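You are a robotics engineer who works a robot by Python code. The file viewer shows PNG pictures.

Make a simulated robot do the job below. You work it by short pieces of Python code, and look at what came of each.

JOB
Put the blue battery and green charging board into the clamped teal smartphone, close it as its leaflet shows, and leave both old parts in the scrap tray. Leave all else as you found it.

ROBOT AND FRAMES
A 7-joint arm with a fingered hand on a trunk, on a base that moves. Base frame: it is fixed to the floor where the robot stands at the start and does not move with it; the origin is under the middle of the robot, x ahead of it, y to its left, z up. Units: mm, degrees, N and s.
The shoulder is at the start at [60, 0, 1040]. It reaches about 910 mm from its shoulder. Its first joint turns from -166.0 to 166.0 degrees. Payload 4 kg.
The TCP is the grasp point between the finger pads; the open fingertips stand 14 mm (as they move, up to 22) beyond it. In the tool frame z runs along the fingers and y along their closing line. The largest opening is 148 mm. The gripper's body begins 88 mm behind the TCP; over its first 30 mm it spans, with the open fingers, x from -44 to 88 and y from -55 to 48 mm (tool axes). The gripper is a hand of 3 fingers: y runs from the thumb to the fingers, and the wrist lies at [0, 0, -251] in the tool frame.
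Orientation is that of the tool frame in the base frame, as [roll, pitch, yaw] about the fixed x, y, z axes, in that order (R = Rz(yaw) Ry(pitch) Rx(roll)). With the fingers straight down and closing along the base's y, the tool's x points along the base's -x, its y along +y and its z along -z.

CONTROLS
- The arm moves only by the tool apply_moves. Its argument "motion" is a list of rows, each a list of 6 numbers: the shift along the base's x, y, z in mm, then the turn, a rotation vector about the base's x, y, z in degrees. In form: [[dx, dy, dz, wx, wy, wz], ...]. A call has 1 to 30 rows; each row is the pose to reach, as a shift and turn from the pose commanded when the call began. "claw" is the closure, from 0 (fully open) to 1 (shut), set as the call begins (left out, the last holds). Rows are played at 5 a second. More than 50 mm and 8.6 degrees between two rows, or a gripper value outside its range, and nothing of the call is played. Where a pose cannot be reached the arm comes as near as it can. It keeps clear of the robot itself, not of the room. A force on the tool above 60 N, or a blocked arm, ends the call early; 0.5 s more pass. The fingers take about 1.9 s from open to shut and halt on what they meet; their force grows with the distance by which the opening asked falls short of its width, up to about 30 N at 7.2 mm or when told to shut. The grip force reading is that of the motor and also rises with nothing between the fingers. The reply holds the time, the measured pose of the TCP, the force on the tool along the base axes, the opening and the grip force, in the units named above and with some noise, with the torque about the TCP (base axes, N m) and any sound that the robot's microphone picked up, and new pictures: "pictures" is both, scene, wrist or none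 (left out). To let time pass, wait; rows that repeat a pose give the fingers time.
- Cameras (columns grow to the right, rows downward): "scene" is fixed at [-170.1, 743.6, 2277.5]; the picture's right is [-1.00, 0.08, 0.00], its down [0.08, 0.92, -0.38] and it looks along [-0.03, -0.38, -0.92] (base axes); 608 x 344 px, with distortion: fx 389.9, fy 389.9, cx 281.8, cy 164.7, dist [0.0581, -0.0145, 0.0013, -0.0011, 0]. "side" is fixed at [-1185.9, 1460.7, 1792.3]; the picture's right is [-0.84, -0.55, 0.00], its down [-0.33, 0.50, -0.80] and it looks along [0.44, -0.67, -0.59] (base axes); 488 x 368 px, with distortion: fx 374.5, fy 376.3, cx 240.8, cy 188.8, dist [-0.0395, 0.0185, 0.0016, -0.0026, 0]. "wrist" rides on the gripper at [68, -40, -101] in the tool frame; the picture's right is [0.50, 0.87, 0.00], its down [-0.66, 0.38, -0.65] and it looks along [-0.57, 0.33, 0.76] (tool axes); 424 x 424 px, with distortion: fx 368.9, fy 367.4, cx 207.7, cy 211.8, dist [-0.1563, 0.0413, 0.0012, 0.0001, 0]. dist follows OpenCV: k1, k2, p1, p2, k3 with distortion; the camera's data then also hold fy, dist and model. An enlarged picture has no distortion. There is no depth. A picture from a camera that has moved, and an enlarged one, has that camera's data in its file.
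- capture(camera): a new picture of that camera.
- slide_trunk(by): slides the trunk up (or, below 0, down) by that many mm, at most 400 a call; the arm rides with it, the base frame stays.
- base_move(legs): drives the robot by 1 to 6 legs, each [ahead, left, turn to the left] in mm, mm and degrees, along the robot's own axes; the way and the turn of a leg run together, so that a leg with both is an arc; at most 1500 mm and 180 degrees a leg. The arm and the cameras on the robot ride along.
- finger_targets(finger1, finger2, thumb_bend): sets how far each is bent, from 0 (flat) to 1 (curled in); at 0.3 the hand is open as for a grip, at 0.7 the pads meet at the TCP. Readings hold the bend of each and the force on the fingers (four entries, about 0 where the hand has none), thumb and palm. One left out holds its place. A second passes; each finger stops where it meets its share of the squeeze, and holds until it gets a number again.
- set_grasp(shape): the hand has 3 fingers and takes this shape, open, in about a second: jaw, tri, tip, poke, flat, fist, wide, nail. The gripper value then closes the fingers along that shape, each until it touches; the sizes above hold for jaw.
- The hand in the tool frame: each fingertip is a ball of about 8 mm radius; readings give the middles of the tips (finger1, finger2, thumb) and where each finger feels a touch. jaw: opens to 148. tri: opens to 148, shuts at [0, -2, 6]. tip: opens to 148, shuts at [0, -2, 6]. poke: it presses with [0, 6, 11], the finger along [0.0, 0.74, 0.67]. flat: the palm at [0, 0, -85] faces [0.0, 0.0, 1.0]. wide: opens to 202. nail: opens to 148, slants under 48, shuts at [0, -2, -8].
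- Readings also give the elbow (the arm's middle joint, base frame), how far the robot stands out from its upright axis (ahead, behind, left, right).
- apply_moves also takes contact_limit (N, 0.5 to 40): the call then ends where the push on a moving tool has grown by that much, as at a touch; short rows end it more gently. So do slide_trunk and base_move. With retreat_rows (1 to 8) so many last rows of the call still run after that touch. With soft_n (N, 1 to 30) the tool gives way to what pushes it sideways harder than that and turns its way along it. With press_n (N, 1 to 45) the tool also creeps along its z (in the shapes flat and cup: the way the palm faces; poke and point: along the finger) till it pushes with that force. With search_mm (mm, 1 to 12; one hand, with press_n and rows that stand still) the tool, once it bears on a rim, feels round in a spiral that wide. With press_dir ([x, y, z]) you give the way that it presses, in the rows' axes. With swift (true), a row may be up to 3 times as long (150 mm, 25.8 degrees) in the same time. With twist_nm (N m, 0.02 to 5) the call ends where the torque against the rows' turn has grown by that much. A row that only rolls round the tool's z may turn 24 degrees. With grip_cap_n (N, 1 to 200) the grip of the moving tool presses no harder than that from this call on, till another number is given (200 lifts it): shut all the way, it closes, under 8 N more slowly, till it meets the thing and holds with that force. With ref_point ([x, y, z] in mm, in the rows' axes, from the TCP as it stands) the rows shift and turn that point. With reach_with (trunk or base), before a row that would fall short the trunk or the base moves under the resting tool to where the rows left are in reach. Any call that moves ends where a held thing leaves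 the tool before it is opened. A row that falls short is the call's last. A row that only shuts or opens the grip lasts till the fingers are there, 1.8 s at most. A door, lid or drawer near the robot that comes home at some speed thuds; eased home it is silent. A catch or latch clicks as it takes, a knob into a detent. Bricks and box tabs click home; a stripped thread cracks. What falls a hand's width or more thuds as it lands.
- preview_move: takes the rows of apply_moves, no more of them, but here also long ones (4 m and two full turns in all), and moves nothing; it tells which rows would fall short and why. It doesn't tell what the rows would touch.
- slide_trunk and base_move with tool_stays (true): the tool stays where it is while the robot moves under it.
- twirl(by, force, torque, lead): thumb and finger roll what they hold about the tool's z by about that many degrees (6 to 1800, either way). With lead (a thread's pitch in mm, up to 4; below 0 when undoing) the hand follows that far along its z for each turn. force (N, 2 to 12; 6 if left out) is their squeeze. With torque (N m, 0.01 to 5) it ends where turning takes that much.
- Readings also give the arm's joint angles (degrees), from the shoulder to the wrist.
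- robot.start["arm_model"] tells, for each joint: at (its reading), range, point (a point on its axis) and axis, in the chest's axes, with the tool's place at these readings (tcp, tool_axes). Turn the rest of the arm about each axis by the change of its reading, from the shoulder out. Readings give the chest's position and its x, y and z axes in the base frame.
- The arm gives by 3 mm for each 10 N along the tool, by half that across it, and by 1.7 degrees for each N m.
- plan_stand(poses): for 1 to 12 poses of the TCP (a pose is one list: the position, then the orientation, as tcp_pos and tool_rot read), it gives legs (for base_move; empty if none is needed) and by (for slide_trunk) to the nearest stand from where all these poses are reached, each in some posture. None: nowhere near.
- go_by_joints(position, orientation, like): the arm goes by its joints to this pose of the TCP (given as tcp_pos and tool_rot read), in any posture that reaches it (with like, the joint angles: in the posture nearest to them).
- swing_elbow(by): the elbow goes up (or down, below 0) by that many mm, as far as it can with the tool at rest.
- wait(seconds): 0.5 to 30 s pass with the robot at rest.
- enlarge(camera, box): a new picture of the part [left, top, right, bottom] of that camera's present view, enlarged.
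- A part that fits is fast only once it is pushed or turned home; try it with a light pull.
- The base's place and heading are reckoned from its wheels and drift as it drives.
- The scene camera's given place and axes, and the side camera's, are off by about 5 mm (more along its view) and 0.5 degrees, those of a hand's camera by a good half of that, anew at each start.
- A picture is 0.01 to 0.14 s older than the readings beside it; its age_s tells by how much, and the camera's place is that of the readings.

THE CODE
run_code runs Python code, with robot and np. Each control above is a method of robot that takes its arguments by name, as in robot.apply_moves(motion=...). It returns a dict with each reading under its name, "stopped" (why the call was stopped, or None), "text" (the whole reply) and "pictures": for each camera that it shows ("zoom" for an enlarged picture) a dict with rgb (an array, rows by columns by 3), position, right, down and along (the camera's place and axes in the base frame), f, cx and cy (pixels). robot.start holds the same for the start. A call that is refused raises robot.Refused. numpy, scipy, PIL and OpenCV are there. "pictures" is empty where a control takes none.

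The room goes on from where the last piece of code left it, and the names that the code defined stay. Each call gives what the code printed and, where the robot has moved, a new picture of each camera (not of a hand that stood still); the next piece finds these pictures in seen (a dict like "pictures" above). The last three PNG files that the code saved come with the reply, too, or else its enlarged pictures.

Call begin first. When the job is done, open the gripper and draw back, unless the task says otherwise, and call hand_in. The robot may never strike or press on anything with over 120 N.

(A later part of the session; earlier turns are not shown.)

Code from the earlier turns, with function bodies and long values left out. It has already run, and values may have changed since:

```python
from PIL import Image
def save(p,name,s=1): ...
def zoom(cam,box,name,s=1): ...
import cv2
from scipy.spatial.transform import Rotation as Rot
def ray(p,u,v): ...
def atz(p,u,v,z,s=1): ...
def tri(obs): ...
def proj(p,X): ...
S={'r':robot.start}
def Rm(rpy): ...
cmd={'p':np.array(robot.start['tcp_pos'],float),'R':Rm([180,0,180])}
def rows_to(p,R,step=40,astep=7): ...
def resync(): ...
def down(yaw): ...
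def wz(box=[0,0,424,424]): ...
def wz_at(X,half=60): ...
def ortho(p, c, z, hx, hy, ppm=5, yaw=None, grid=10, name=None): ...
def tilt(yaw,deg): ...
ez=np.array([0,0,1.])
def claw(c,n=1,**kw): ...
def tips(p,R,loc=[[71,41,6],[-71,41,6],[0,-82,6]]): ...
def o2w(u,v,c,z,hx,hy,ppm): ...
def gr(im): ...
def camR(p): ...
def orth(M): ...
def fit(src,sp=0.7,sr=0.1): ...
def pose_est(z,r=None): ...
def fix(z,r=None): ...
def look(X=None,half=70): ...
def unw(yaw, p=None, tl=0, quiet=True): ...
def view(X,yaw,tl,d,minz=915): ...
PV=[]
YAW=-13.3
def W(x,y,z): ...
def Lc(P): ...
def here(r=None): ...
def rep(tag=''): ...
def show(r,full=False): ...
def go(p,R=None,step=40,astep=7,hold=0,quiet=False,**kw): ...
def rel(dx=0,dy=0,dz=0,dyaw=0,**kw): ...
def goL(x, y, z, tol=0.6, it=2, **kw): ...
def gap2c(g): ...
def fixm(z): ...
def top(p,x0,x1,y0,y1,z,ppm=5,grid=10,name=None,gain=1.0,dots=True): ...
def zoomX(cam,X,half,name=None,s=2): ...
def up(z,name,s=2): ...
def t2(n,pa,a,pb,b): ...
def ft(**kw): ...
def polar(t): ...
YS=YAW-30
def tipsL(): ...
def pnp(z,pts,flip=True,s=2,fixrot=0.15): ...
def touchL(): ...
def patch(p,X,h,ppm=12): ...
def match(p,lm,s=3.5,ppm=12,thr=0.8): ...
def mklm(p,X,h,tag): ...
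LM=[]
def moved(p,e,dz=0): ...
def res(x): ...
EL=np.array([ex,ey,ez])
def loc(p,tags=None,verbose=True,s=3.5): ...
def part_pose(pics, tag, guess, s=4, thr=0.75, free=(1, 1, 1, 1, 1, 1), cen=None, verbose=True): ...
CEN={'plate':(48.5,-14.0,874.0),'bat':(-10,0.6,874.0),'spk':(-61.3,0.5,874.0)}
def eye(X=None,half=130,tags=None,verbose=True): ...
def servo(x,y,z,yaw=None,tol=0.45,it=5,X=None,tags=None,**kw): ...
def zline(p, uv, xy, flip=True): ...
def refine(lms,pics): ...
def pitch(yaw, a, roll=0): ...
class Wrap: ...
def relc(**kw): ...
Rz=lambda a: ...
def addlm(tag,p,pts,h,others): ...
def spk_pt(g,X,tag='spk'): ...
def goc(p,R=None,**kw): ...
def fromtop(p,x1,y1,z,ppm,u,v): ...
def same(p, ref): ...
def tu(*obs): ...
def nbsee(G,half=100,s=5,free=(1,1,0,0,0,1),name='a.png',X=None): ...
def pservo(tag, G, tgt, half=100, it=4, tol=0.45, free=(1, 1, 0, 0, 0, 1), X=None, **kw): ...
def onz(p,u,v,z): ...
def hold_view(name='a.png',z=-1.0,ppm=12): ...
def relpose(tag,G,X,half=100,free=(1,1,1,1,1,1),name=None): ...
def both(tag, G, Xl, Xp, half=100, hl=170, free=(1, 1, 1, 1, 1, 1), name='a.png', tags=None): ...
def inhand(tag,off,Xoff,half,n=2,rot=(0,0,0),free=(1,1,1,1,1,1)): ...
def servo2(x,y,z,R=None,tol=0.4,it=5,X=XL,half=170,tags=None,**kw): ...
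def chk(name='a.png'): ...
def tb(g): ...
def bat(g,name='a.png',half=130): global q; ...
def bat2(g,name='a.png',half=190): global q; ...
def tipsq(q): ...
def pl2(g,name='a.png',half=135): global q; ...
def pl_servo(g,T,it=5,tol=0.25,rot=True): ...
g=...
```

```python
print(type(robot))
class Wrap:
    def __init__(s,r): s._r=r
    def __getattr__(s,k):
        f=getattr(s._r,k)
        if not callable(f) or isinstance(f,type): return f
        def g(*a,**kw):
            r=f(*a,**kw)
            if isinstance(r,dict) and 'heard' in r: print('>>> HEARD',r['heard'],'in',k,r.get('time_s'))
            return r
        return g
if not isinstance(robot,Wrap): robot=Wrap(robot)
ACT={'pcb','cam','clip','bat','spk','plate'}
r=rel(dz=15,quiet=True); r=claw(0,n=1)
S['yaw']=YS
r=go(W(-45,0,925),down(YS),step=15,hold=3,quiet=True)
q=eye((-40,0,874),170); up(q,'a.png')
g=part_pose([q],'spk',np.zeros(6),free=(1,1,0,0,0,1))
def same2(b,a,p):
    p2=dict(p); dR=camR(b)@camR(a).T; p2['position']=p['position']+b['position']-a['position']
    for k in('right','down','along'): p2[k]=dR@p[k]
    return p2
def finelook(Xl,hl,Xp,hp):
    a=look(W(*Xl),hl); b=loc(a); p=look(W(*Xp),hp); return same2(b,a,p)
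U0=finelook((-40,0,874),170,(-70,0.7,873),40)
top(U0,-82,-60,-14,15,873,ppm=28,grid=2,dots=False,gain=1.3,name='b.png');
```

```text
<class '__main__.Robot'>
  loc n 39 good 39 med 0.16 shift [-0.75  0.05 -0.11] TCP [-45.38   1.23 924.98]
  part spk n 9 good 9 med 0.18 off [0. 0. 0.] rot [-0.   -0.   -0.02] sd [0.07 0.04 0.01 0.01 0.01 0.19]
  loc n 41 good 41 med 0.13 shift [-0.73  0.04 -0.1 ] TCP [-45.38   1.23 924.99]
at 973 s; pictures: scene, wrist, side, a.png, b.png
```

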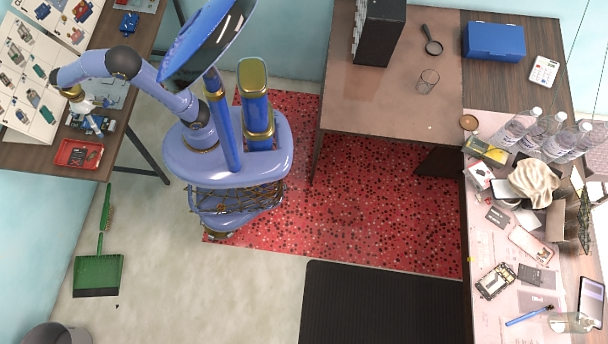

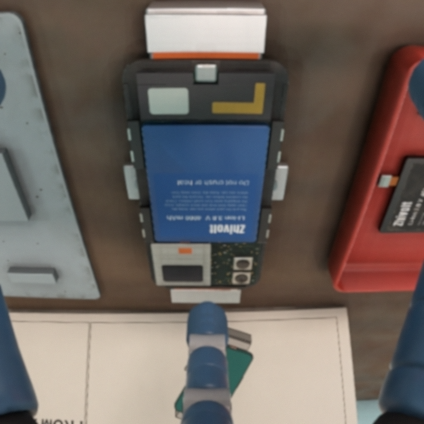

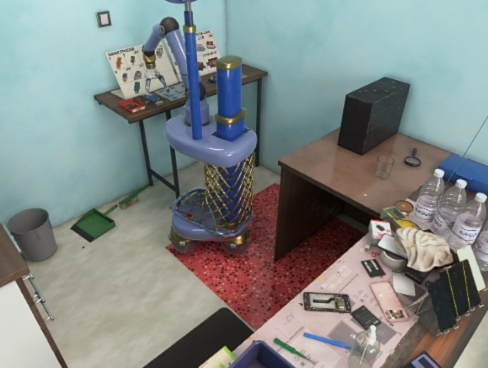

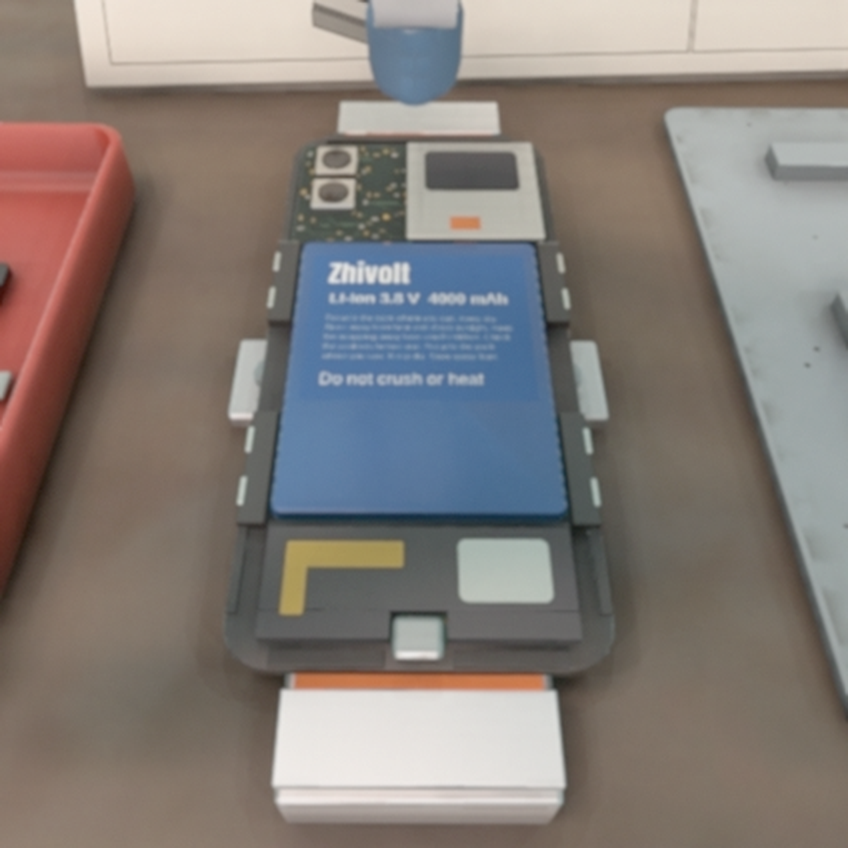

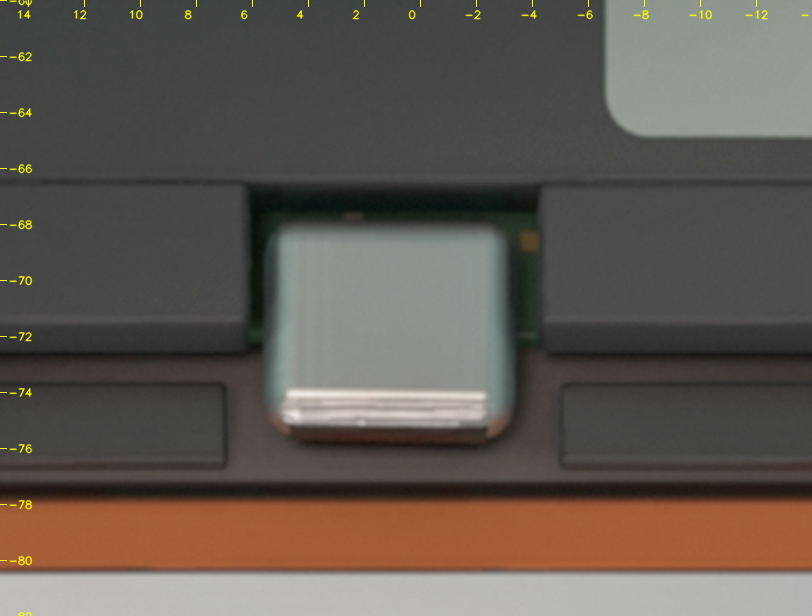

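```python
if not isinstance(robot,Wrap): robot=Wrap(robot)
r=claw(gap2c(30),n=1,grip_cap_n=1)
r=unw(YAW+30,W(-60,0,905))
Rt=pitch(YAW+30,8)
r=go(W(-60,0.5,885),Rt,step=4,astep=2,hold=2,quiet=True); print(polar(S['r']['fingertips']))
for i in range(3):
    q=eye((-45,0,874),190,verbose=False); t=tipsq(q)[0]; e=np.array([-85.5,1.0,884.5])-t
    if np.abs(e).max()<0.6: break
    r=rel(dx=e[0]*.8,dy=e[1]*.8,dz=e[2]*.8,step=1.5,hold=2,quiet=True,contact_limit=2)
print(tipsq(q))
r=rel(dz=-4.3,step=0.5,hold=2,contact_limit=1.6)
q=eye((-45,0,874),190); print(tipsq(q))
T0=look(W(-70,0.7,873),45); up(T0,'a.png')
```

```text
[(23.5, -7.3), (22.6, -8.2), (22.4, -8.6)]
[[-86.34   0.93 884.04]
 [-51.73  19.52 889.97]
 [-52.26 -19.31 890.21]]
 L [-60.4   -0.58 875.88] cmdL [-61.33  -0.11 877.86] rot err [ 0.13 -0.21 -0.05] F [0.19, -0.14, 0.15] T [-0.01, 0.03, 0.0] gap 30.3 grip 0.1 ff [0.0, 0.0, 0.0, 0.0, 0.0, 0.0] tips [[20.0, 12.4, -7.3], [-19.7, 11.0, -8.2], [0.1, -22.4, -8.6]] 
  loc n 22 good 22 med 0.17 shift [-0.4   0.59  0.34] TCP [-60.81   0.03 876.22]
[[-85.13   0.77 880.1 ]
 [-50.52  19.37 886.04]
 [-51.05 -19.46 886.25]]
at 985 s; pictures: scene, wrist, side, a.png
```

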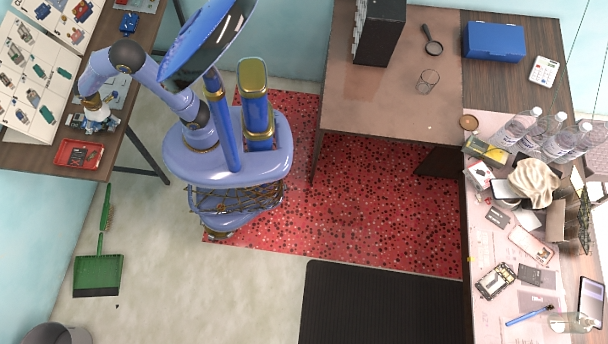

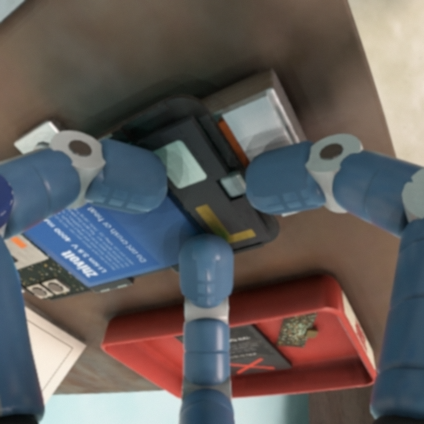

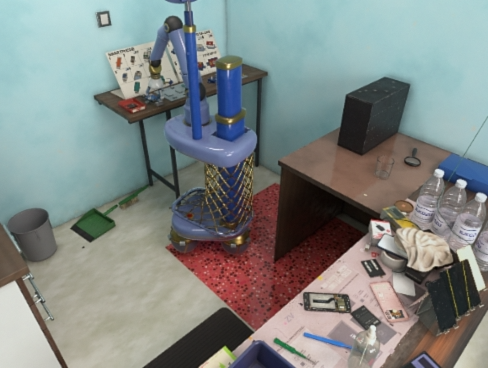

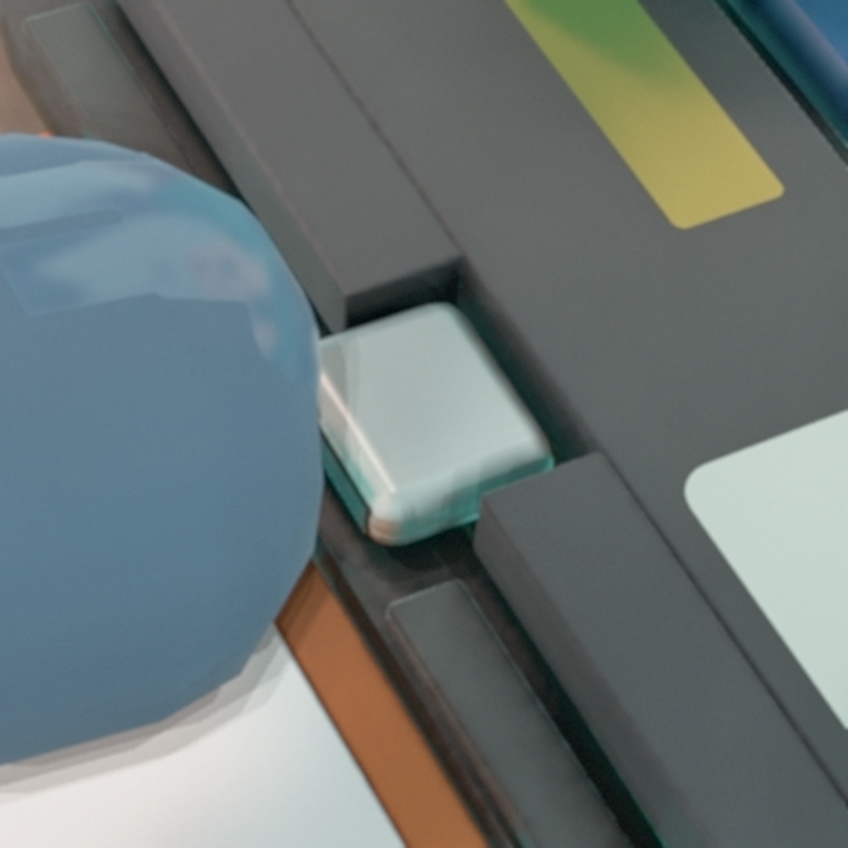

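```python
if not isinstance(robot,Wrap): robot=Wrap(robot)
box=None
for gp in (22,18.5,15):
    r=claw(gap2c(gp),n=6,grip_cap_n=1); rep(); print(touchL())
    if r['finger forces'][0]>0.35: break
r=claw(gap2c(30),n=5); rep()
T1=look(W(-70,0.7,873),45); up(T1,'a.png')
a=top(T0,-80,-62,-10,10,873,ppm=25,grid=2,dots=True,gain=1.3); b=top(T1,-80,-62,-10,10,873,ppm=25,grid=2,dots=True,gain=1.3)
Image.fromarray(np.hstack([a,b])).save('b.png')
```

```text
L [-60.4   -0.58 875.98] cmdL [-61.33  -0.11 877.86] rot err [ 0.13 -0.22 -0.05] F [-0.24, 0.07, -0.03] T [0.01, 0.03, -0.01] gap 23.0 grip 0.1 ff [0.0, 0.0, 0.0, 0.0, 0.1, 0.0] tips [[17.0, 9.3, -7.2], [-17.7, 9.5, -7.3], [-0.3, -19.2, -7.6]] 
None
 L [-60.39  -0.62 875.98] cmdL [-61.33  -0.11 877.86] rot err [ 0.13 -0.22 -0.05] F [-0.09, 0.01, -0.06] T [-0.01, 0.0, -0.03] gap 19.9 grip 0.1 ff [0.0, 0.0, 0.1, 0.0, 0.0, 0.1] tips [[15.0, 8.6, -9.7], [-15.2, 9.6, -7.9], [-0.3, -18.3, -7.4]] 
None
 L [-60.41  -0.58 876.08] cmdL [-61.33  -0.11 877.86] rot err [ 0.13 -0.21 -0.05] F [0.1, -0.01, 0.04] T [0.02, 0.01, 0.0] gap 16.1 grip 0.0 ff [0.3, 0.0, 0.0, 0.0, 0.0, 0.0] tips [[12.7, 7.5, -8.5], [-12.4, 7.9, -9.7], [0.0, -15.7, -8.0]] 
    touch [[12.6, 6.8, -0.3], None, None]
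[[-74.6, -1.0, 874.3], None, None]
 L [-60.39  -0.62 875.98] cmdL [-61.33  -0.11 877.86] rot err [ 0.13 -0.22 -0.05] F [0.22, -0.01, 0.09] T [-0.08, -0.03, 0.03] gap 29.2 grip 0.1 ff [0.0, 0.1, 0.0, 0.0, 0.1, 0.1] tips [[19.9, 12.2, -8.2], [-20.1, 12.0, -7.4], [0.1, -22.9, -8.2]]
at 993 s; pictures: scene, wrist, side, a.png, b.png
```

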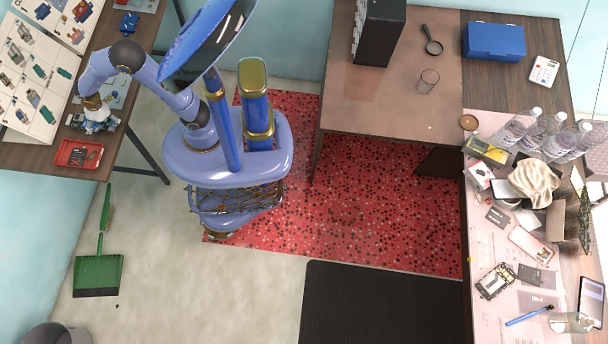

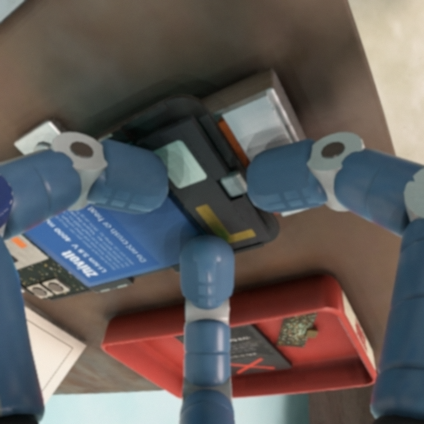

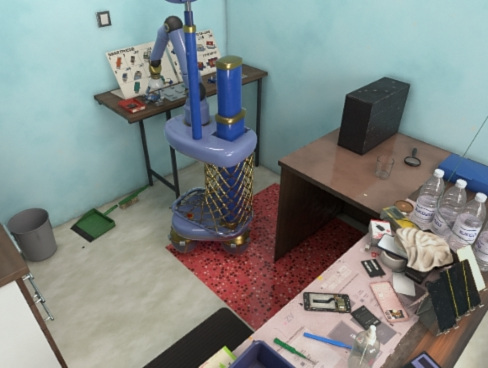

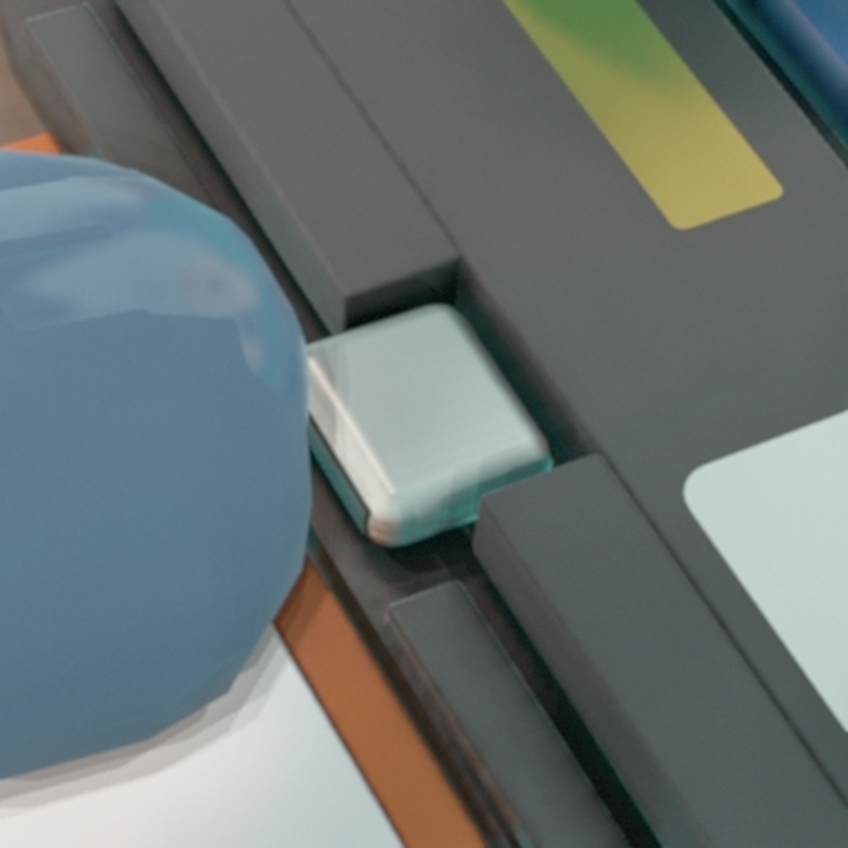

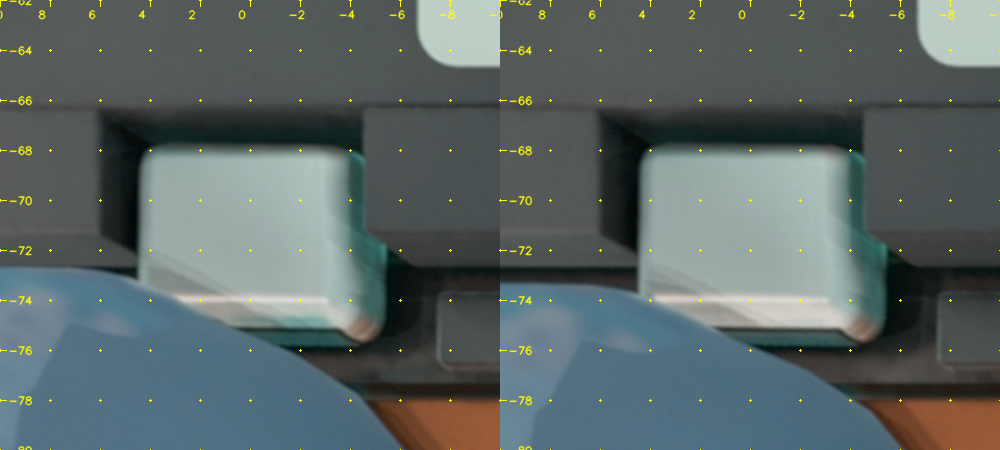

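```python
if not isinstance(robot,Wrap): robot=Wrap(robot)
r=rel(dz=-1.7,step=0.4,hold=2,contact_limit=1.6)
q=eye((-45,0,874),190); print(tipsq(q))
T0=look(W(-70,0.7,873),45)
for gp in (23,19.5,16):
    r=claw(gap2c(gp),n=6,grip_cap_n=1); rep(); print(touchL())
    if r['finger forces'][0]>0.35: break
r=claw(gap2c(30),n=5); rep()
T1=look(W(-70,0.7,873),45); up(T1,'a.png')
a=top(T0,-80,-62,-10,10,873,ppm=25,grid=2,dots=True,gain=1.3); b=top(T1,-80,-62,-10,10,873,ppm=25,grid=2,dots=True,gain=1.3)
Image.fromarray(np.hstack([a,b])).save('b.png')
```

```text
L [-61.05  -0.04 874.42] cmdL [-61.33  -0.11 876.16] rot err [ 0.08 -0.12 -0.02] F [0.22, 0.31, -0.24] T [0.01, 0.01, -0.02] gap 29.2 grip 0.1 ff [0.0, 0.0, 0.0, 0.0, 0.0, 0.0] tips [[19.9, 12.2, -8.2], [-20.1, 12.0, -7.4], [0.1, -22.9, -8.2]] 
  loc n 21 good 21 med 0.18 shift [0.23 0.   0.5 ] TCP [-60.76  -0.02 874.97]
[[-85.02   0.59 879.78]
 [-50.51  20.4  883.94]
 [-50.68 -19.92 884.65]]
 L [-61.16  -0.01 874.42] cmdL [-61.33  -0.11 876.16] rot err [ 0.08 -0.11 -0.03] F [0.0, 0.06, -0.14] T [-0.01, -0.05, -0.01] gap 24.4 grip 0.0 ff [0.2, 0.1, 0.0, 0.0, 0.0, 0.0] tips [[17.3, 10.0, -8.1], [-16.7, 9.8, -8.1], [0.3, -20.4, -8.0]] 
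None
 L [-61.24  -0.09 874.52] cmdL [-61.33  -0.11 876.16] rot err [ 0.08 -0.11 -0.03] F [-0.67, -0.05, -0.09] T [0.0, 0.01, 0.04] gap 22.8 grip 1.2 ff [0.4, 0.1, 0.0, 0.1, 0.0, 0.1] tips [[17.3, 10.0, -8.1], [-16.0, 9.3, -8.1], [0.0, -19.4, -8.6]] 
    touch [[14.9, 3.5, 0.3], None, None]
[[-75.7, -4.5, 872.2], None, None]
 L [-61.05  -0.04 874.42] cmdL [-61.33  -0.11 876.16] rot err [ 0.08 -0.12 -0.02] F [-0.04, -0.02, -0.04] T [0.0, 0.0, -0.02] gap 29.7 grip 0.0 ff [0.0, 0.0, 0.1, 0.0, 0.1, 0.0] tips [[19.9, 11.8, -8.7], [-19.6, 12.0, -7.8], [0.4, -23.0, -8.1]]
at 1000 s; pictures: scene, wrist, side, a.png, b.png
```

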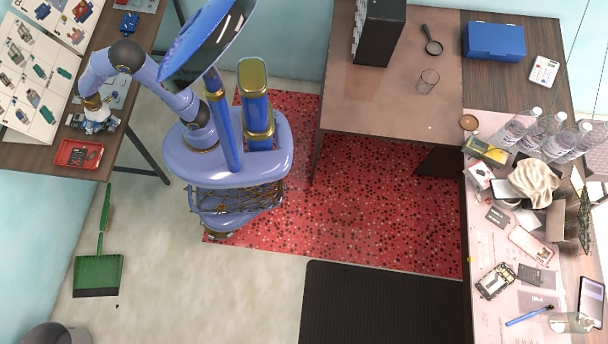

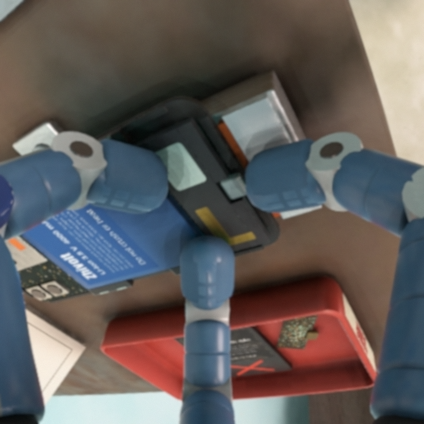

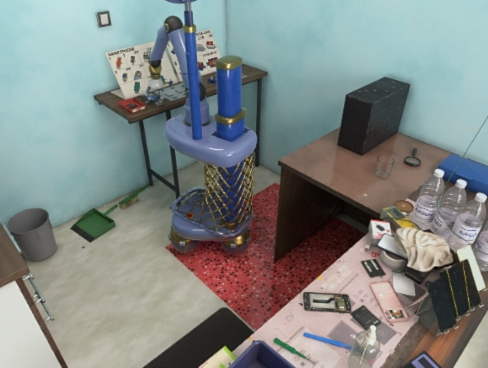

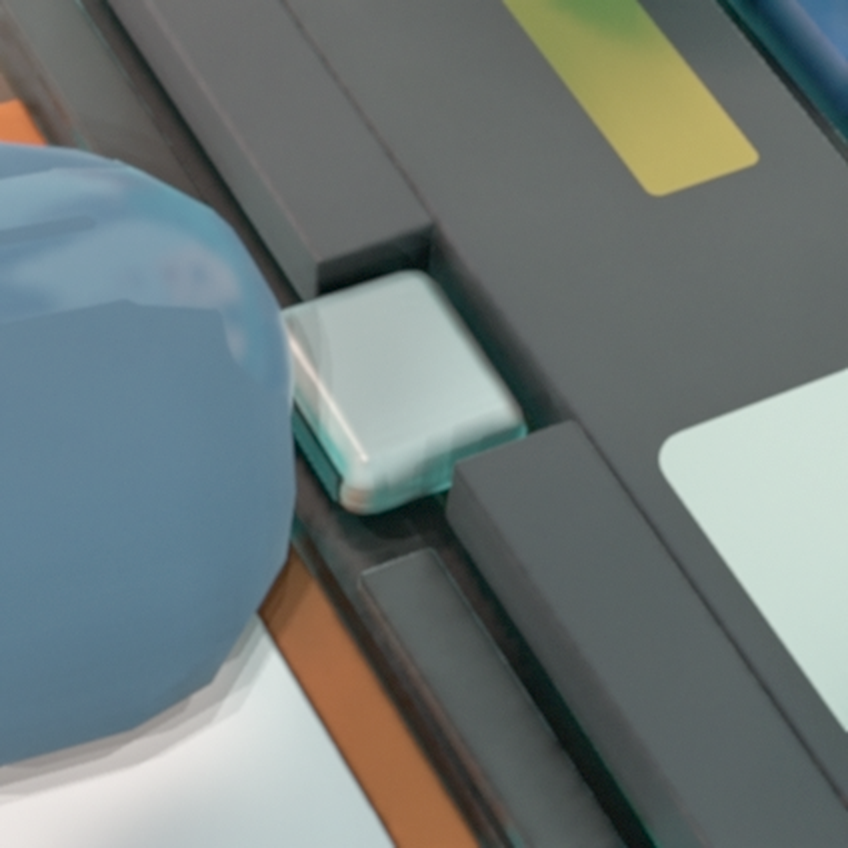

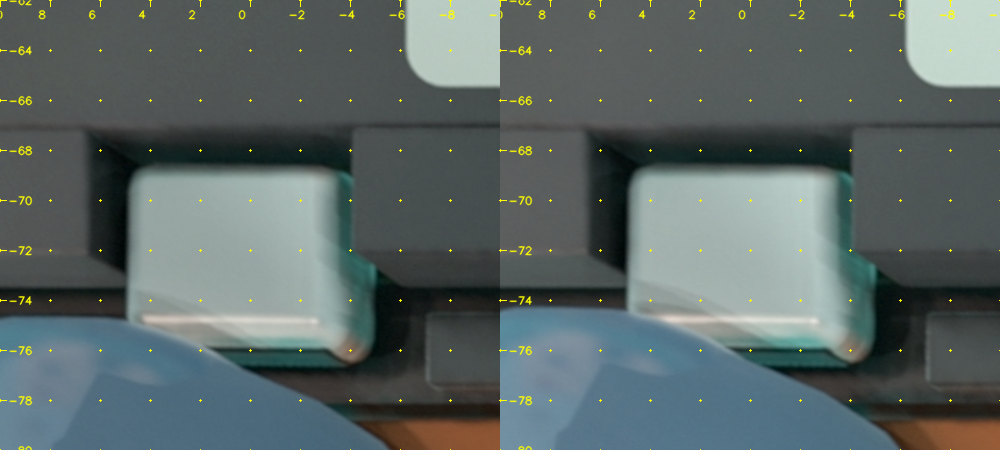

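```python
if not isinstance(robot,Wrap): robot=Wrap(robot)
r=rel(dz=30,step=3,hold=0,quiet=True)
r=claw(0,n=1,grip_cap_n=3)
r=go(cmd['p']+20*ez,down(YAW+30),quiet=True)
r=view(W(0,0,872),YAW+60,0,215,minz=905)
F1=eye((0,0,872),170); up(F1,'a.png'); print(Lc(F1['position']))
r=view(W(0,0,872),YS,25,225,minz=905)
F2=eye((0,0,872),170); up(F2,'b.png'); print(Lc(F2['position']))
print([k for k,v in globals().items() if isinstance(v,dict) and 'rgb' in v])
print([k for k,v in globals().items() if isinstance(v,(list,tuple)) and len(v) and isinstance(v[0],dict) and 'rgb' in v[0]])
```

```text
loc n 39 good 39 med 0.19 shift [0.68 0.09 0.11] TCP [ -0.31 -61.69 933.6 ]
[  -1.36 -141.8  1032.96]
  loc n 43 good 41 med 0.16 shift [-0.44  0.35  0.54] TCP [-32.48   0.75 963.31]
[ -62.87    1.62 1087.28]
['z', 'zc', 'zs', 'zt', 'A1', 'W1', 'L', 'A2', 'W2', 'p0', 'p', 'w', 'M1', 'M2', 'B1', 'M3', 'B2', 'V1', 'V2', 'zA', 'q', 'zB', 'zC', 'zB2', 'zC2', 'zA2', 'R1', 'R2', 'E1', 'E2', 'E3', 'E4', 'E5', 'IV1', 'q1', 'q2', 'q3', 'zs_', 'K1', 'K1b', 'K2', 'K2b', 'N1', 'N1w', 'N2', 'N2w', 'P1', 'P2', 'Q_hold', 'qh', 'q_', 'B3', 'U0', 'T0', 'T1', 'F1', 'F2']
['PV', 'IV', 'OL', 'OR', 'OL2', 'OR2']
at 1011 s; pictures: scene, wrist, side, a.png, b.png
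```

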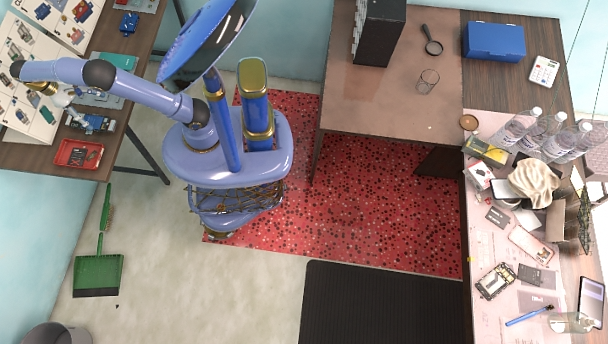

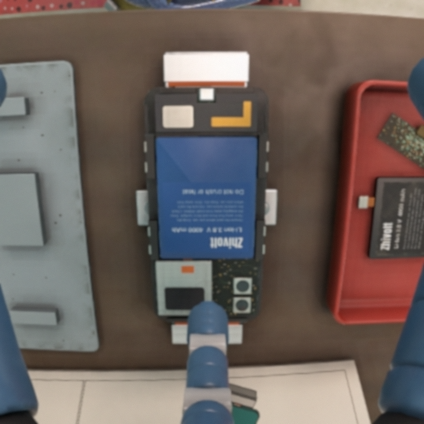

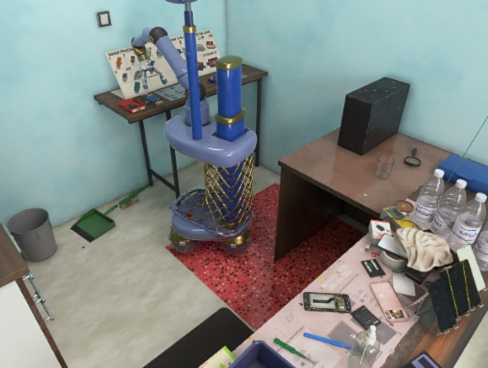

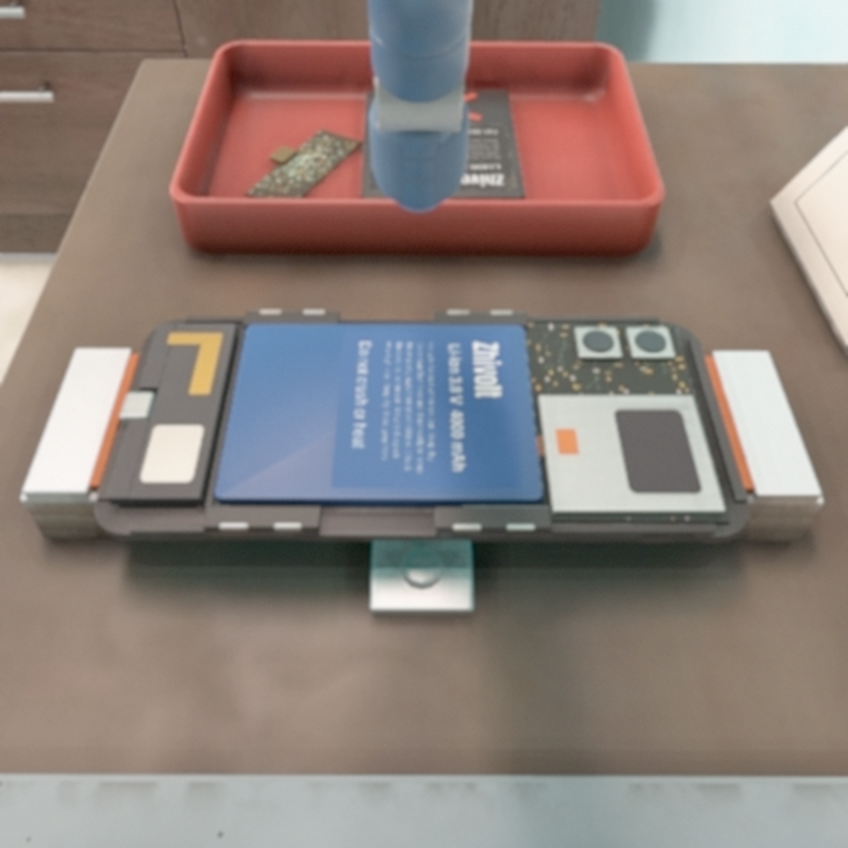

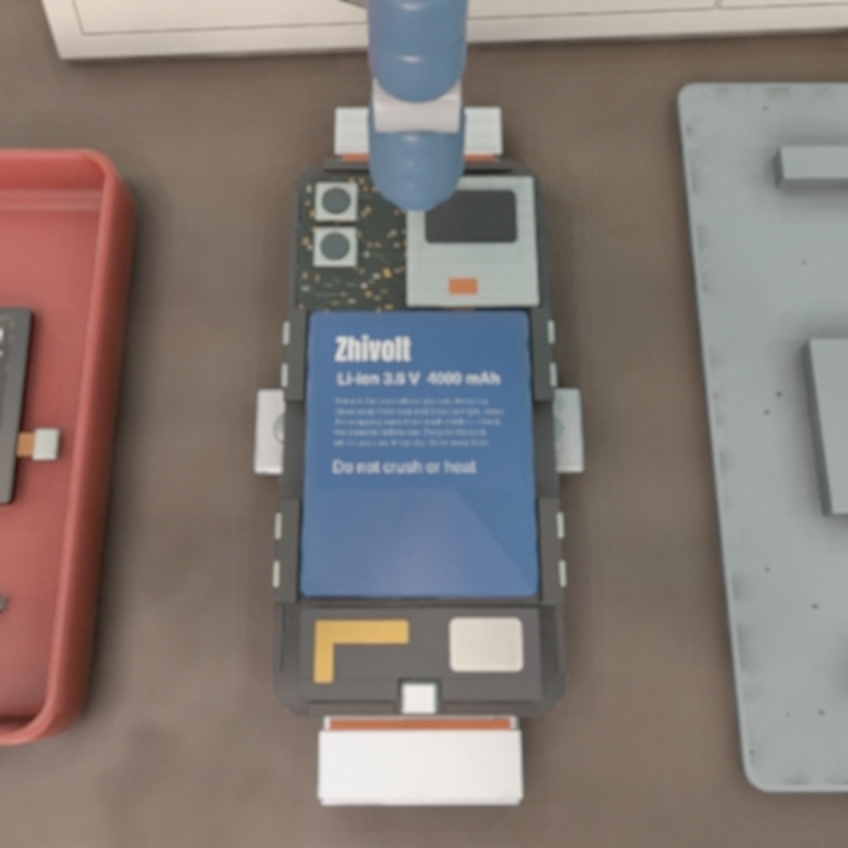

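```python
a=np.hstack([top(F,60,85,-42,42,869.3,ppm=8,grid=5,dots=False,gain=1.7) for F in (F1,F2)])
b=np.hstack([top(F,-85,-60,-42,42,869.3,ppm=8,grid=5,dots=False,gain=1.7) for F in (F1,F2)])
Image.fromarray(np.vstack([a,b])).save('a.png')
ims=[]
for k in ['A1','W1','A2','W2','M1','M2','M3','V1','V2','R1','R2','E1']:
    im=cv2.resize(globals()[k]['rgb'],(300,300)); cv2.putText(im,k,(5,20),0,0.7,(255,255,0),2); ims.append(im)
for i,p in enumerate(PV[:4]):
    im=cv2.resize(p['rgb'],(300,300)); cv2.putText(im,'PV%d'%i,(5,20),0,0.7,(255,255,0),2); ims.append(im)
while len(ims)%4: ims.append(ims[-1]*0)
Image.fromarray(np.vstack([np.hstack(ims[i:i+4]) for i in range(0,len(ims),4)])).save('b.png'); print(len(PV))
```

```text
4
at 1011 s; pictures: a.png, b.png
```

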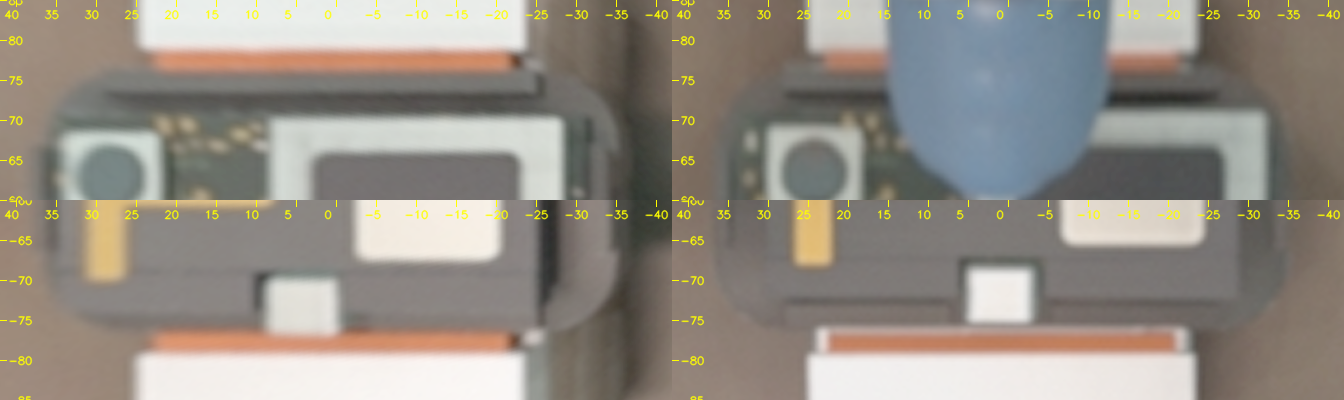

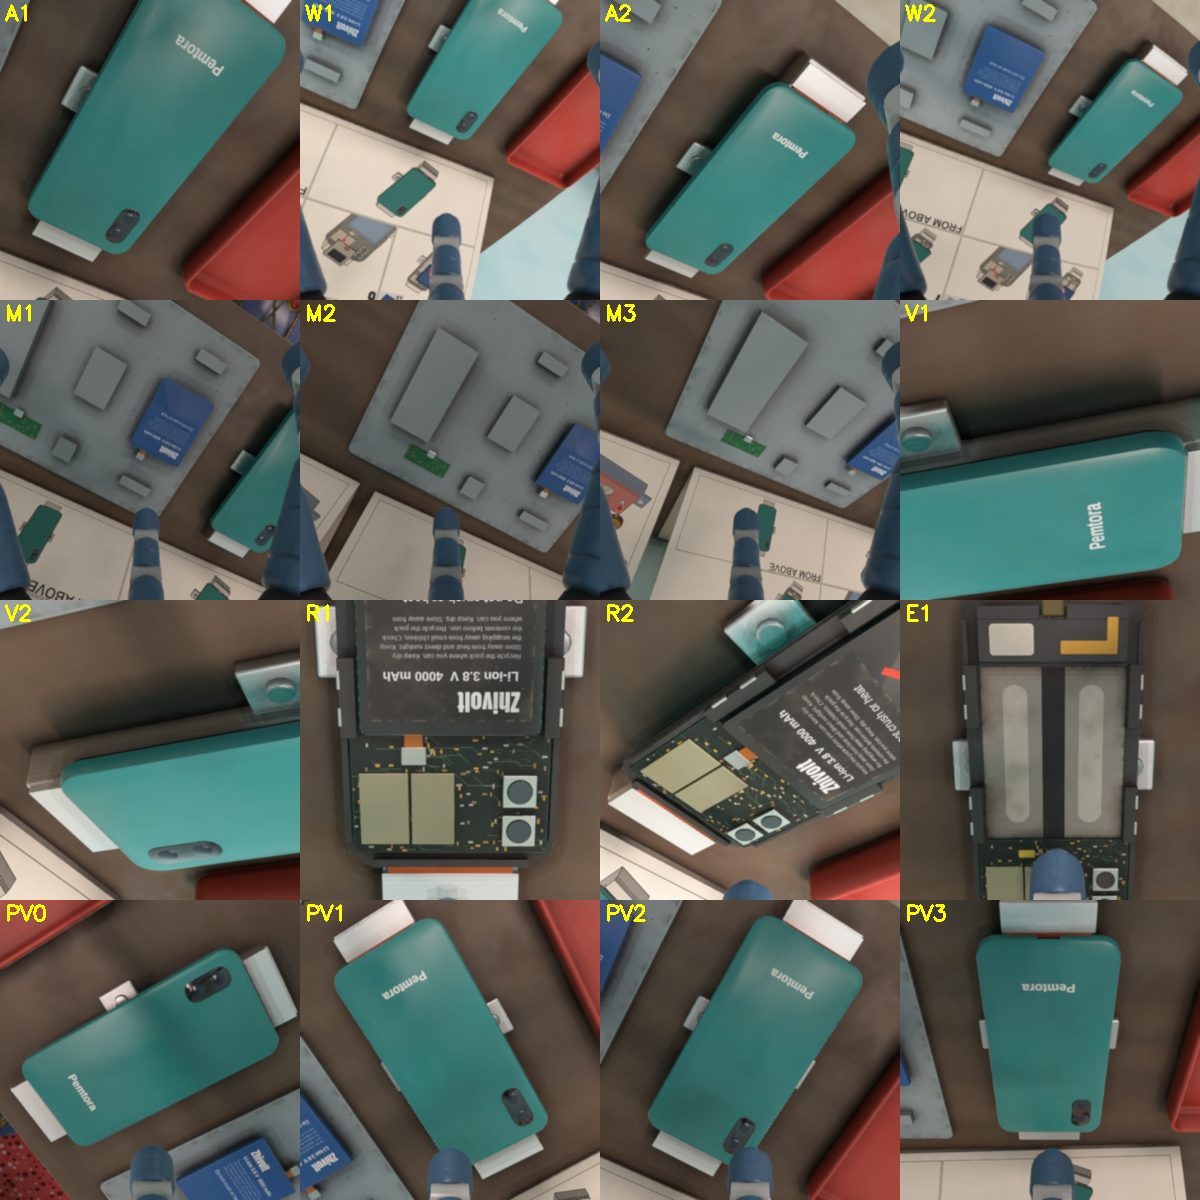

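```python
print([('tp' in p) for p in PV],[Lc(p['position']).round(0) for p in PV])
ims=[top(p,-105,105,-60,60,869,ppm=4,grid=10,dots=False,gain=1.4) for p in (F2,PV[3],PV[1])]
Image.fromarray(np.hstack(ims)).save('a.png')
ims=[top(p,-85,85,-45,45,875,ppm=5,grid=10,dots=False,gain=1.4) for p in (PV[0],PV[2],PV[3])]
Image.fromarray(np.hstack(ims)).save('b.png')
```

```text
[True, True, True, True] [array([  48.,   80., 1107.]), array([ -58.,   37., 1113.]), array([ -59.,  -33., 1114.]), array([-163.,    2., 1061.])]
at 1011 s; pictures: a.png, b.png
```

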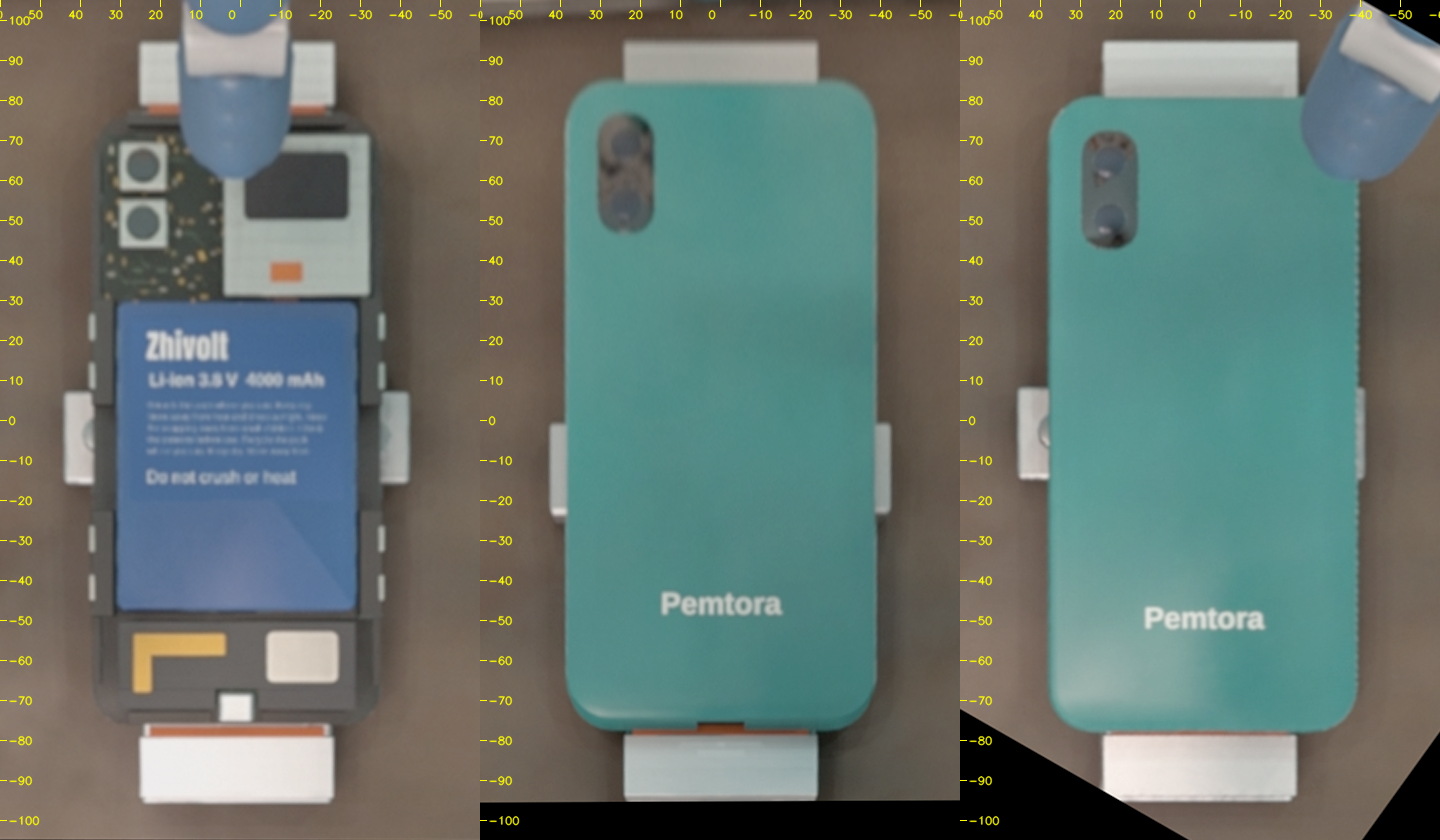

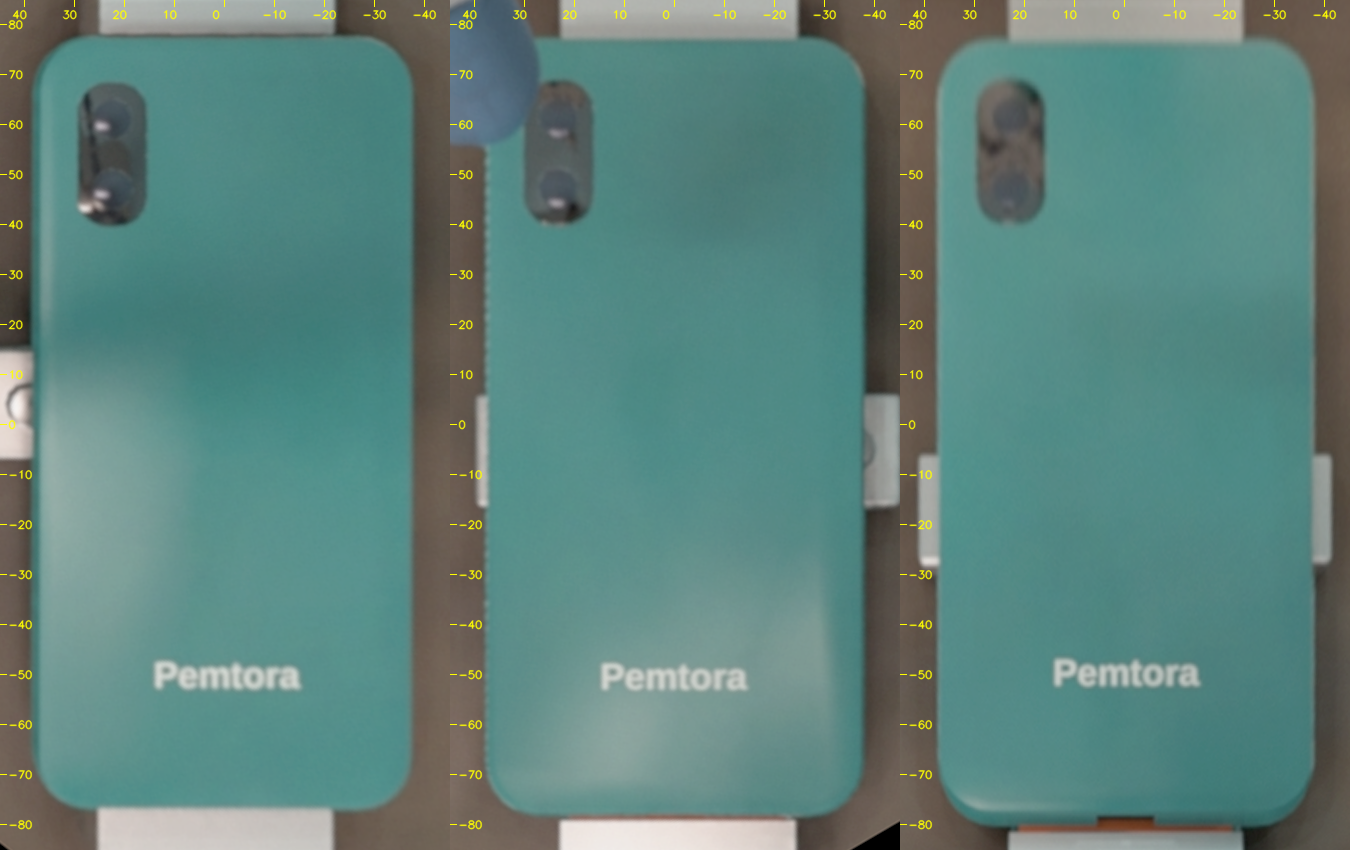

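```python
LM[:]=[l for l in LM if l['tag'] not in('jaw','cov')]
J=[mklm(F2,X,3.5,'jaw') for X in [(94.8,24.8,869),(94.8,-23.5,869),(-95,24.5,869),(-95,-23.2,869),(-81,24.8,869),(-81,-23.5,869)]]
LM.extend(J)
def teal(p):
    q=dict(p); a=p['rgb'].astype(np.float32); t=((a[...,1]+a[...,2])/2-a[...,0])/(a.sum(2)+30)
    t=np.clip((t-0.0)/0.12,0,1)*255; q['rgb']=np.repeat(t[...,None],3,2).astype(np.uint8); return q
PVr=[loc(p,{'jaw'},s=2.5) for p in PV]
Image.fromarray(np.hstack([top(teal(p),-85,85,-45,45,875,ppm=4,grid=10,dots=False) for p in PVr])).save('a.png')
pts=[(-50.3,10.5,875),(-50.3,0.5,875),(-50.3,-9.5,875)]
CV=[mklm(teal(PVr[2]),X,5,'cov') for X in pts]+[mklm(teal(PVr[1]),X,8.5,'cov') for X in [(63,23.3,875),(45.5,23.3,875)]]
refine(CV,[teal(p) for p in PVr]); LM.extend(CV); CEN['cov']=(0,0.7,875.)
for p in PVr: part_pose([teal(p)],'cov',np.zeros(6),free=(1,1,0,0,0,1))
```

```text
loc n 5 good 0 med 2.88 shift [0.14 0.31 0.18] TCP [ 27.52  44.46 985.91]
  loc n 5 good 5 med 0.07 shift [-0.2   0.71 -0.05] TCP [-32.34  21.95 988.73]
  loc n 5 good 5 med 0.11 shift [ 0.4   0.69 -0.85] TCP [-32.39 -18.21 989.31]
  loc n 4 good 3 med 0.15 shift [-0.09  1.12 -0.13] TCP [-82.81   2.43 961.37]
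cov [-50.3  10.5 875. ] -> [-50.16  10.17 875.66] [0.62, 0.18, 0.26, 0.2]
cov [-50.3   0.5 875. ] -> [-50.19   0.24 875.67] [0.59, 0.17, 0.21, 0.23]
cov [-50.3  -9.5 875. ] -> [-50.21  -9.68 875.64] [0.57, 0.17, 0.16, 0.25]
cov [ 63.   23.3 875. ] -> [ 62.62  23.22 875.3 ] [0.67, 0.22, 0.12, 0.74]
cov [ 45.5  23.3 875. ] -> [ 45.4   23.16 875.51] [0.43, 0.2, 0.22, 0.14]
  part cov n 5 good 5 med 0.1 off [ 0.25 -0.46 -0.  ] rot [-0.    0.    0.09] sd [0.08 0.09 0.01 0.01 0.01 0.09]
  part cov n 5 good 5 med 0.04 off [-0.05  0.17  0.  ] rot [ 0. -0.  0.] sd [0.07 0.07 0.01 0.01 0.01 0.08]
  part cov n 5 good 5 med 0.14 off [-0.14  0.07  0.  ] rot [ 0.  -0.  -0.1] sd [0.07 0.12 0.01 0.01 0.01 0.13]
  part cov n 5 good 4 med 0.1 off [-0.12  0.19 -0.  ] rot [ 0.   -0.   -0.02] sd [0.08 0.1  0.01 0.01 0.01 0.12]
at 1011 s; pictures: a.png
```

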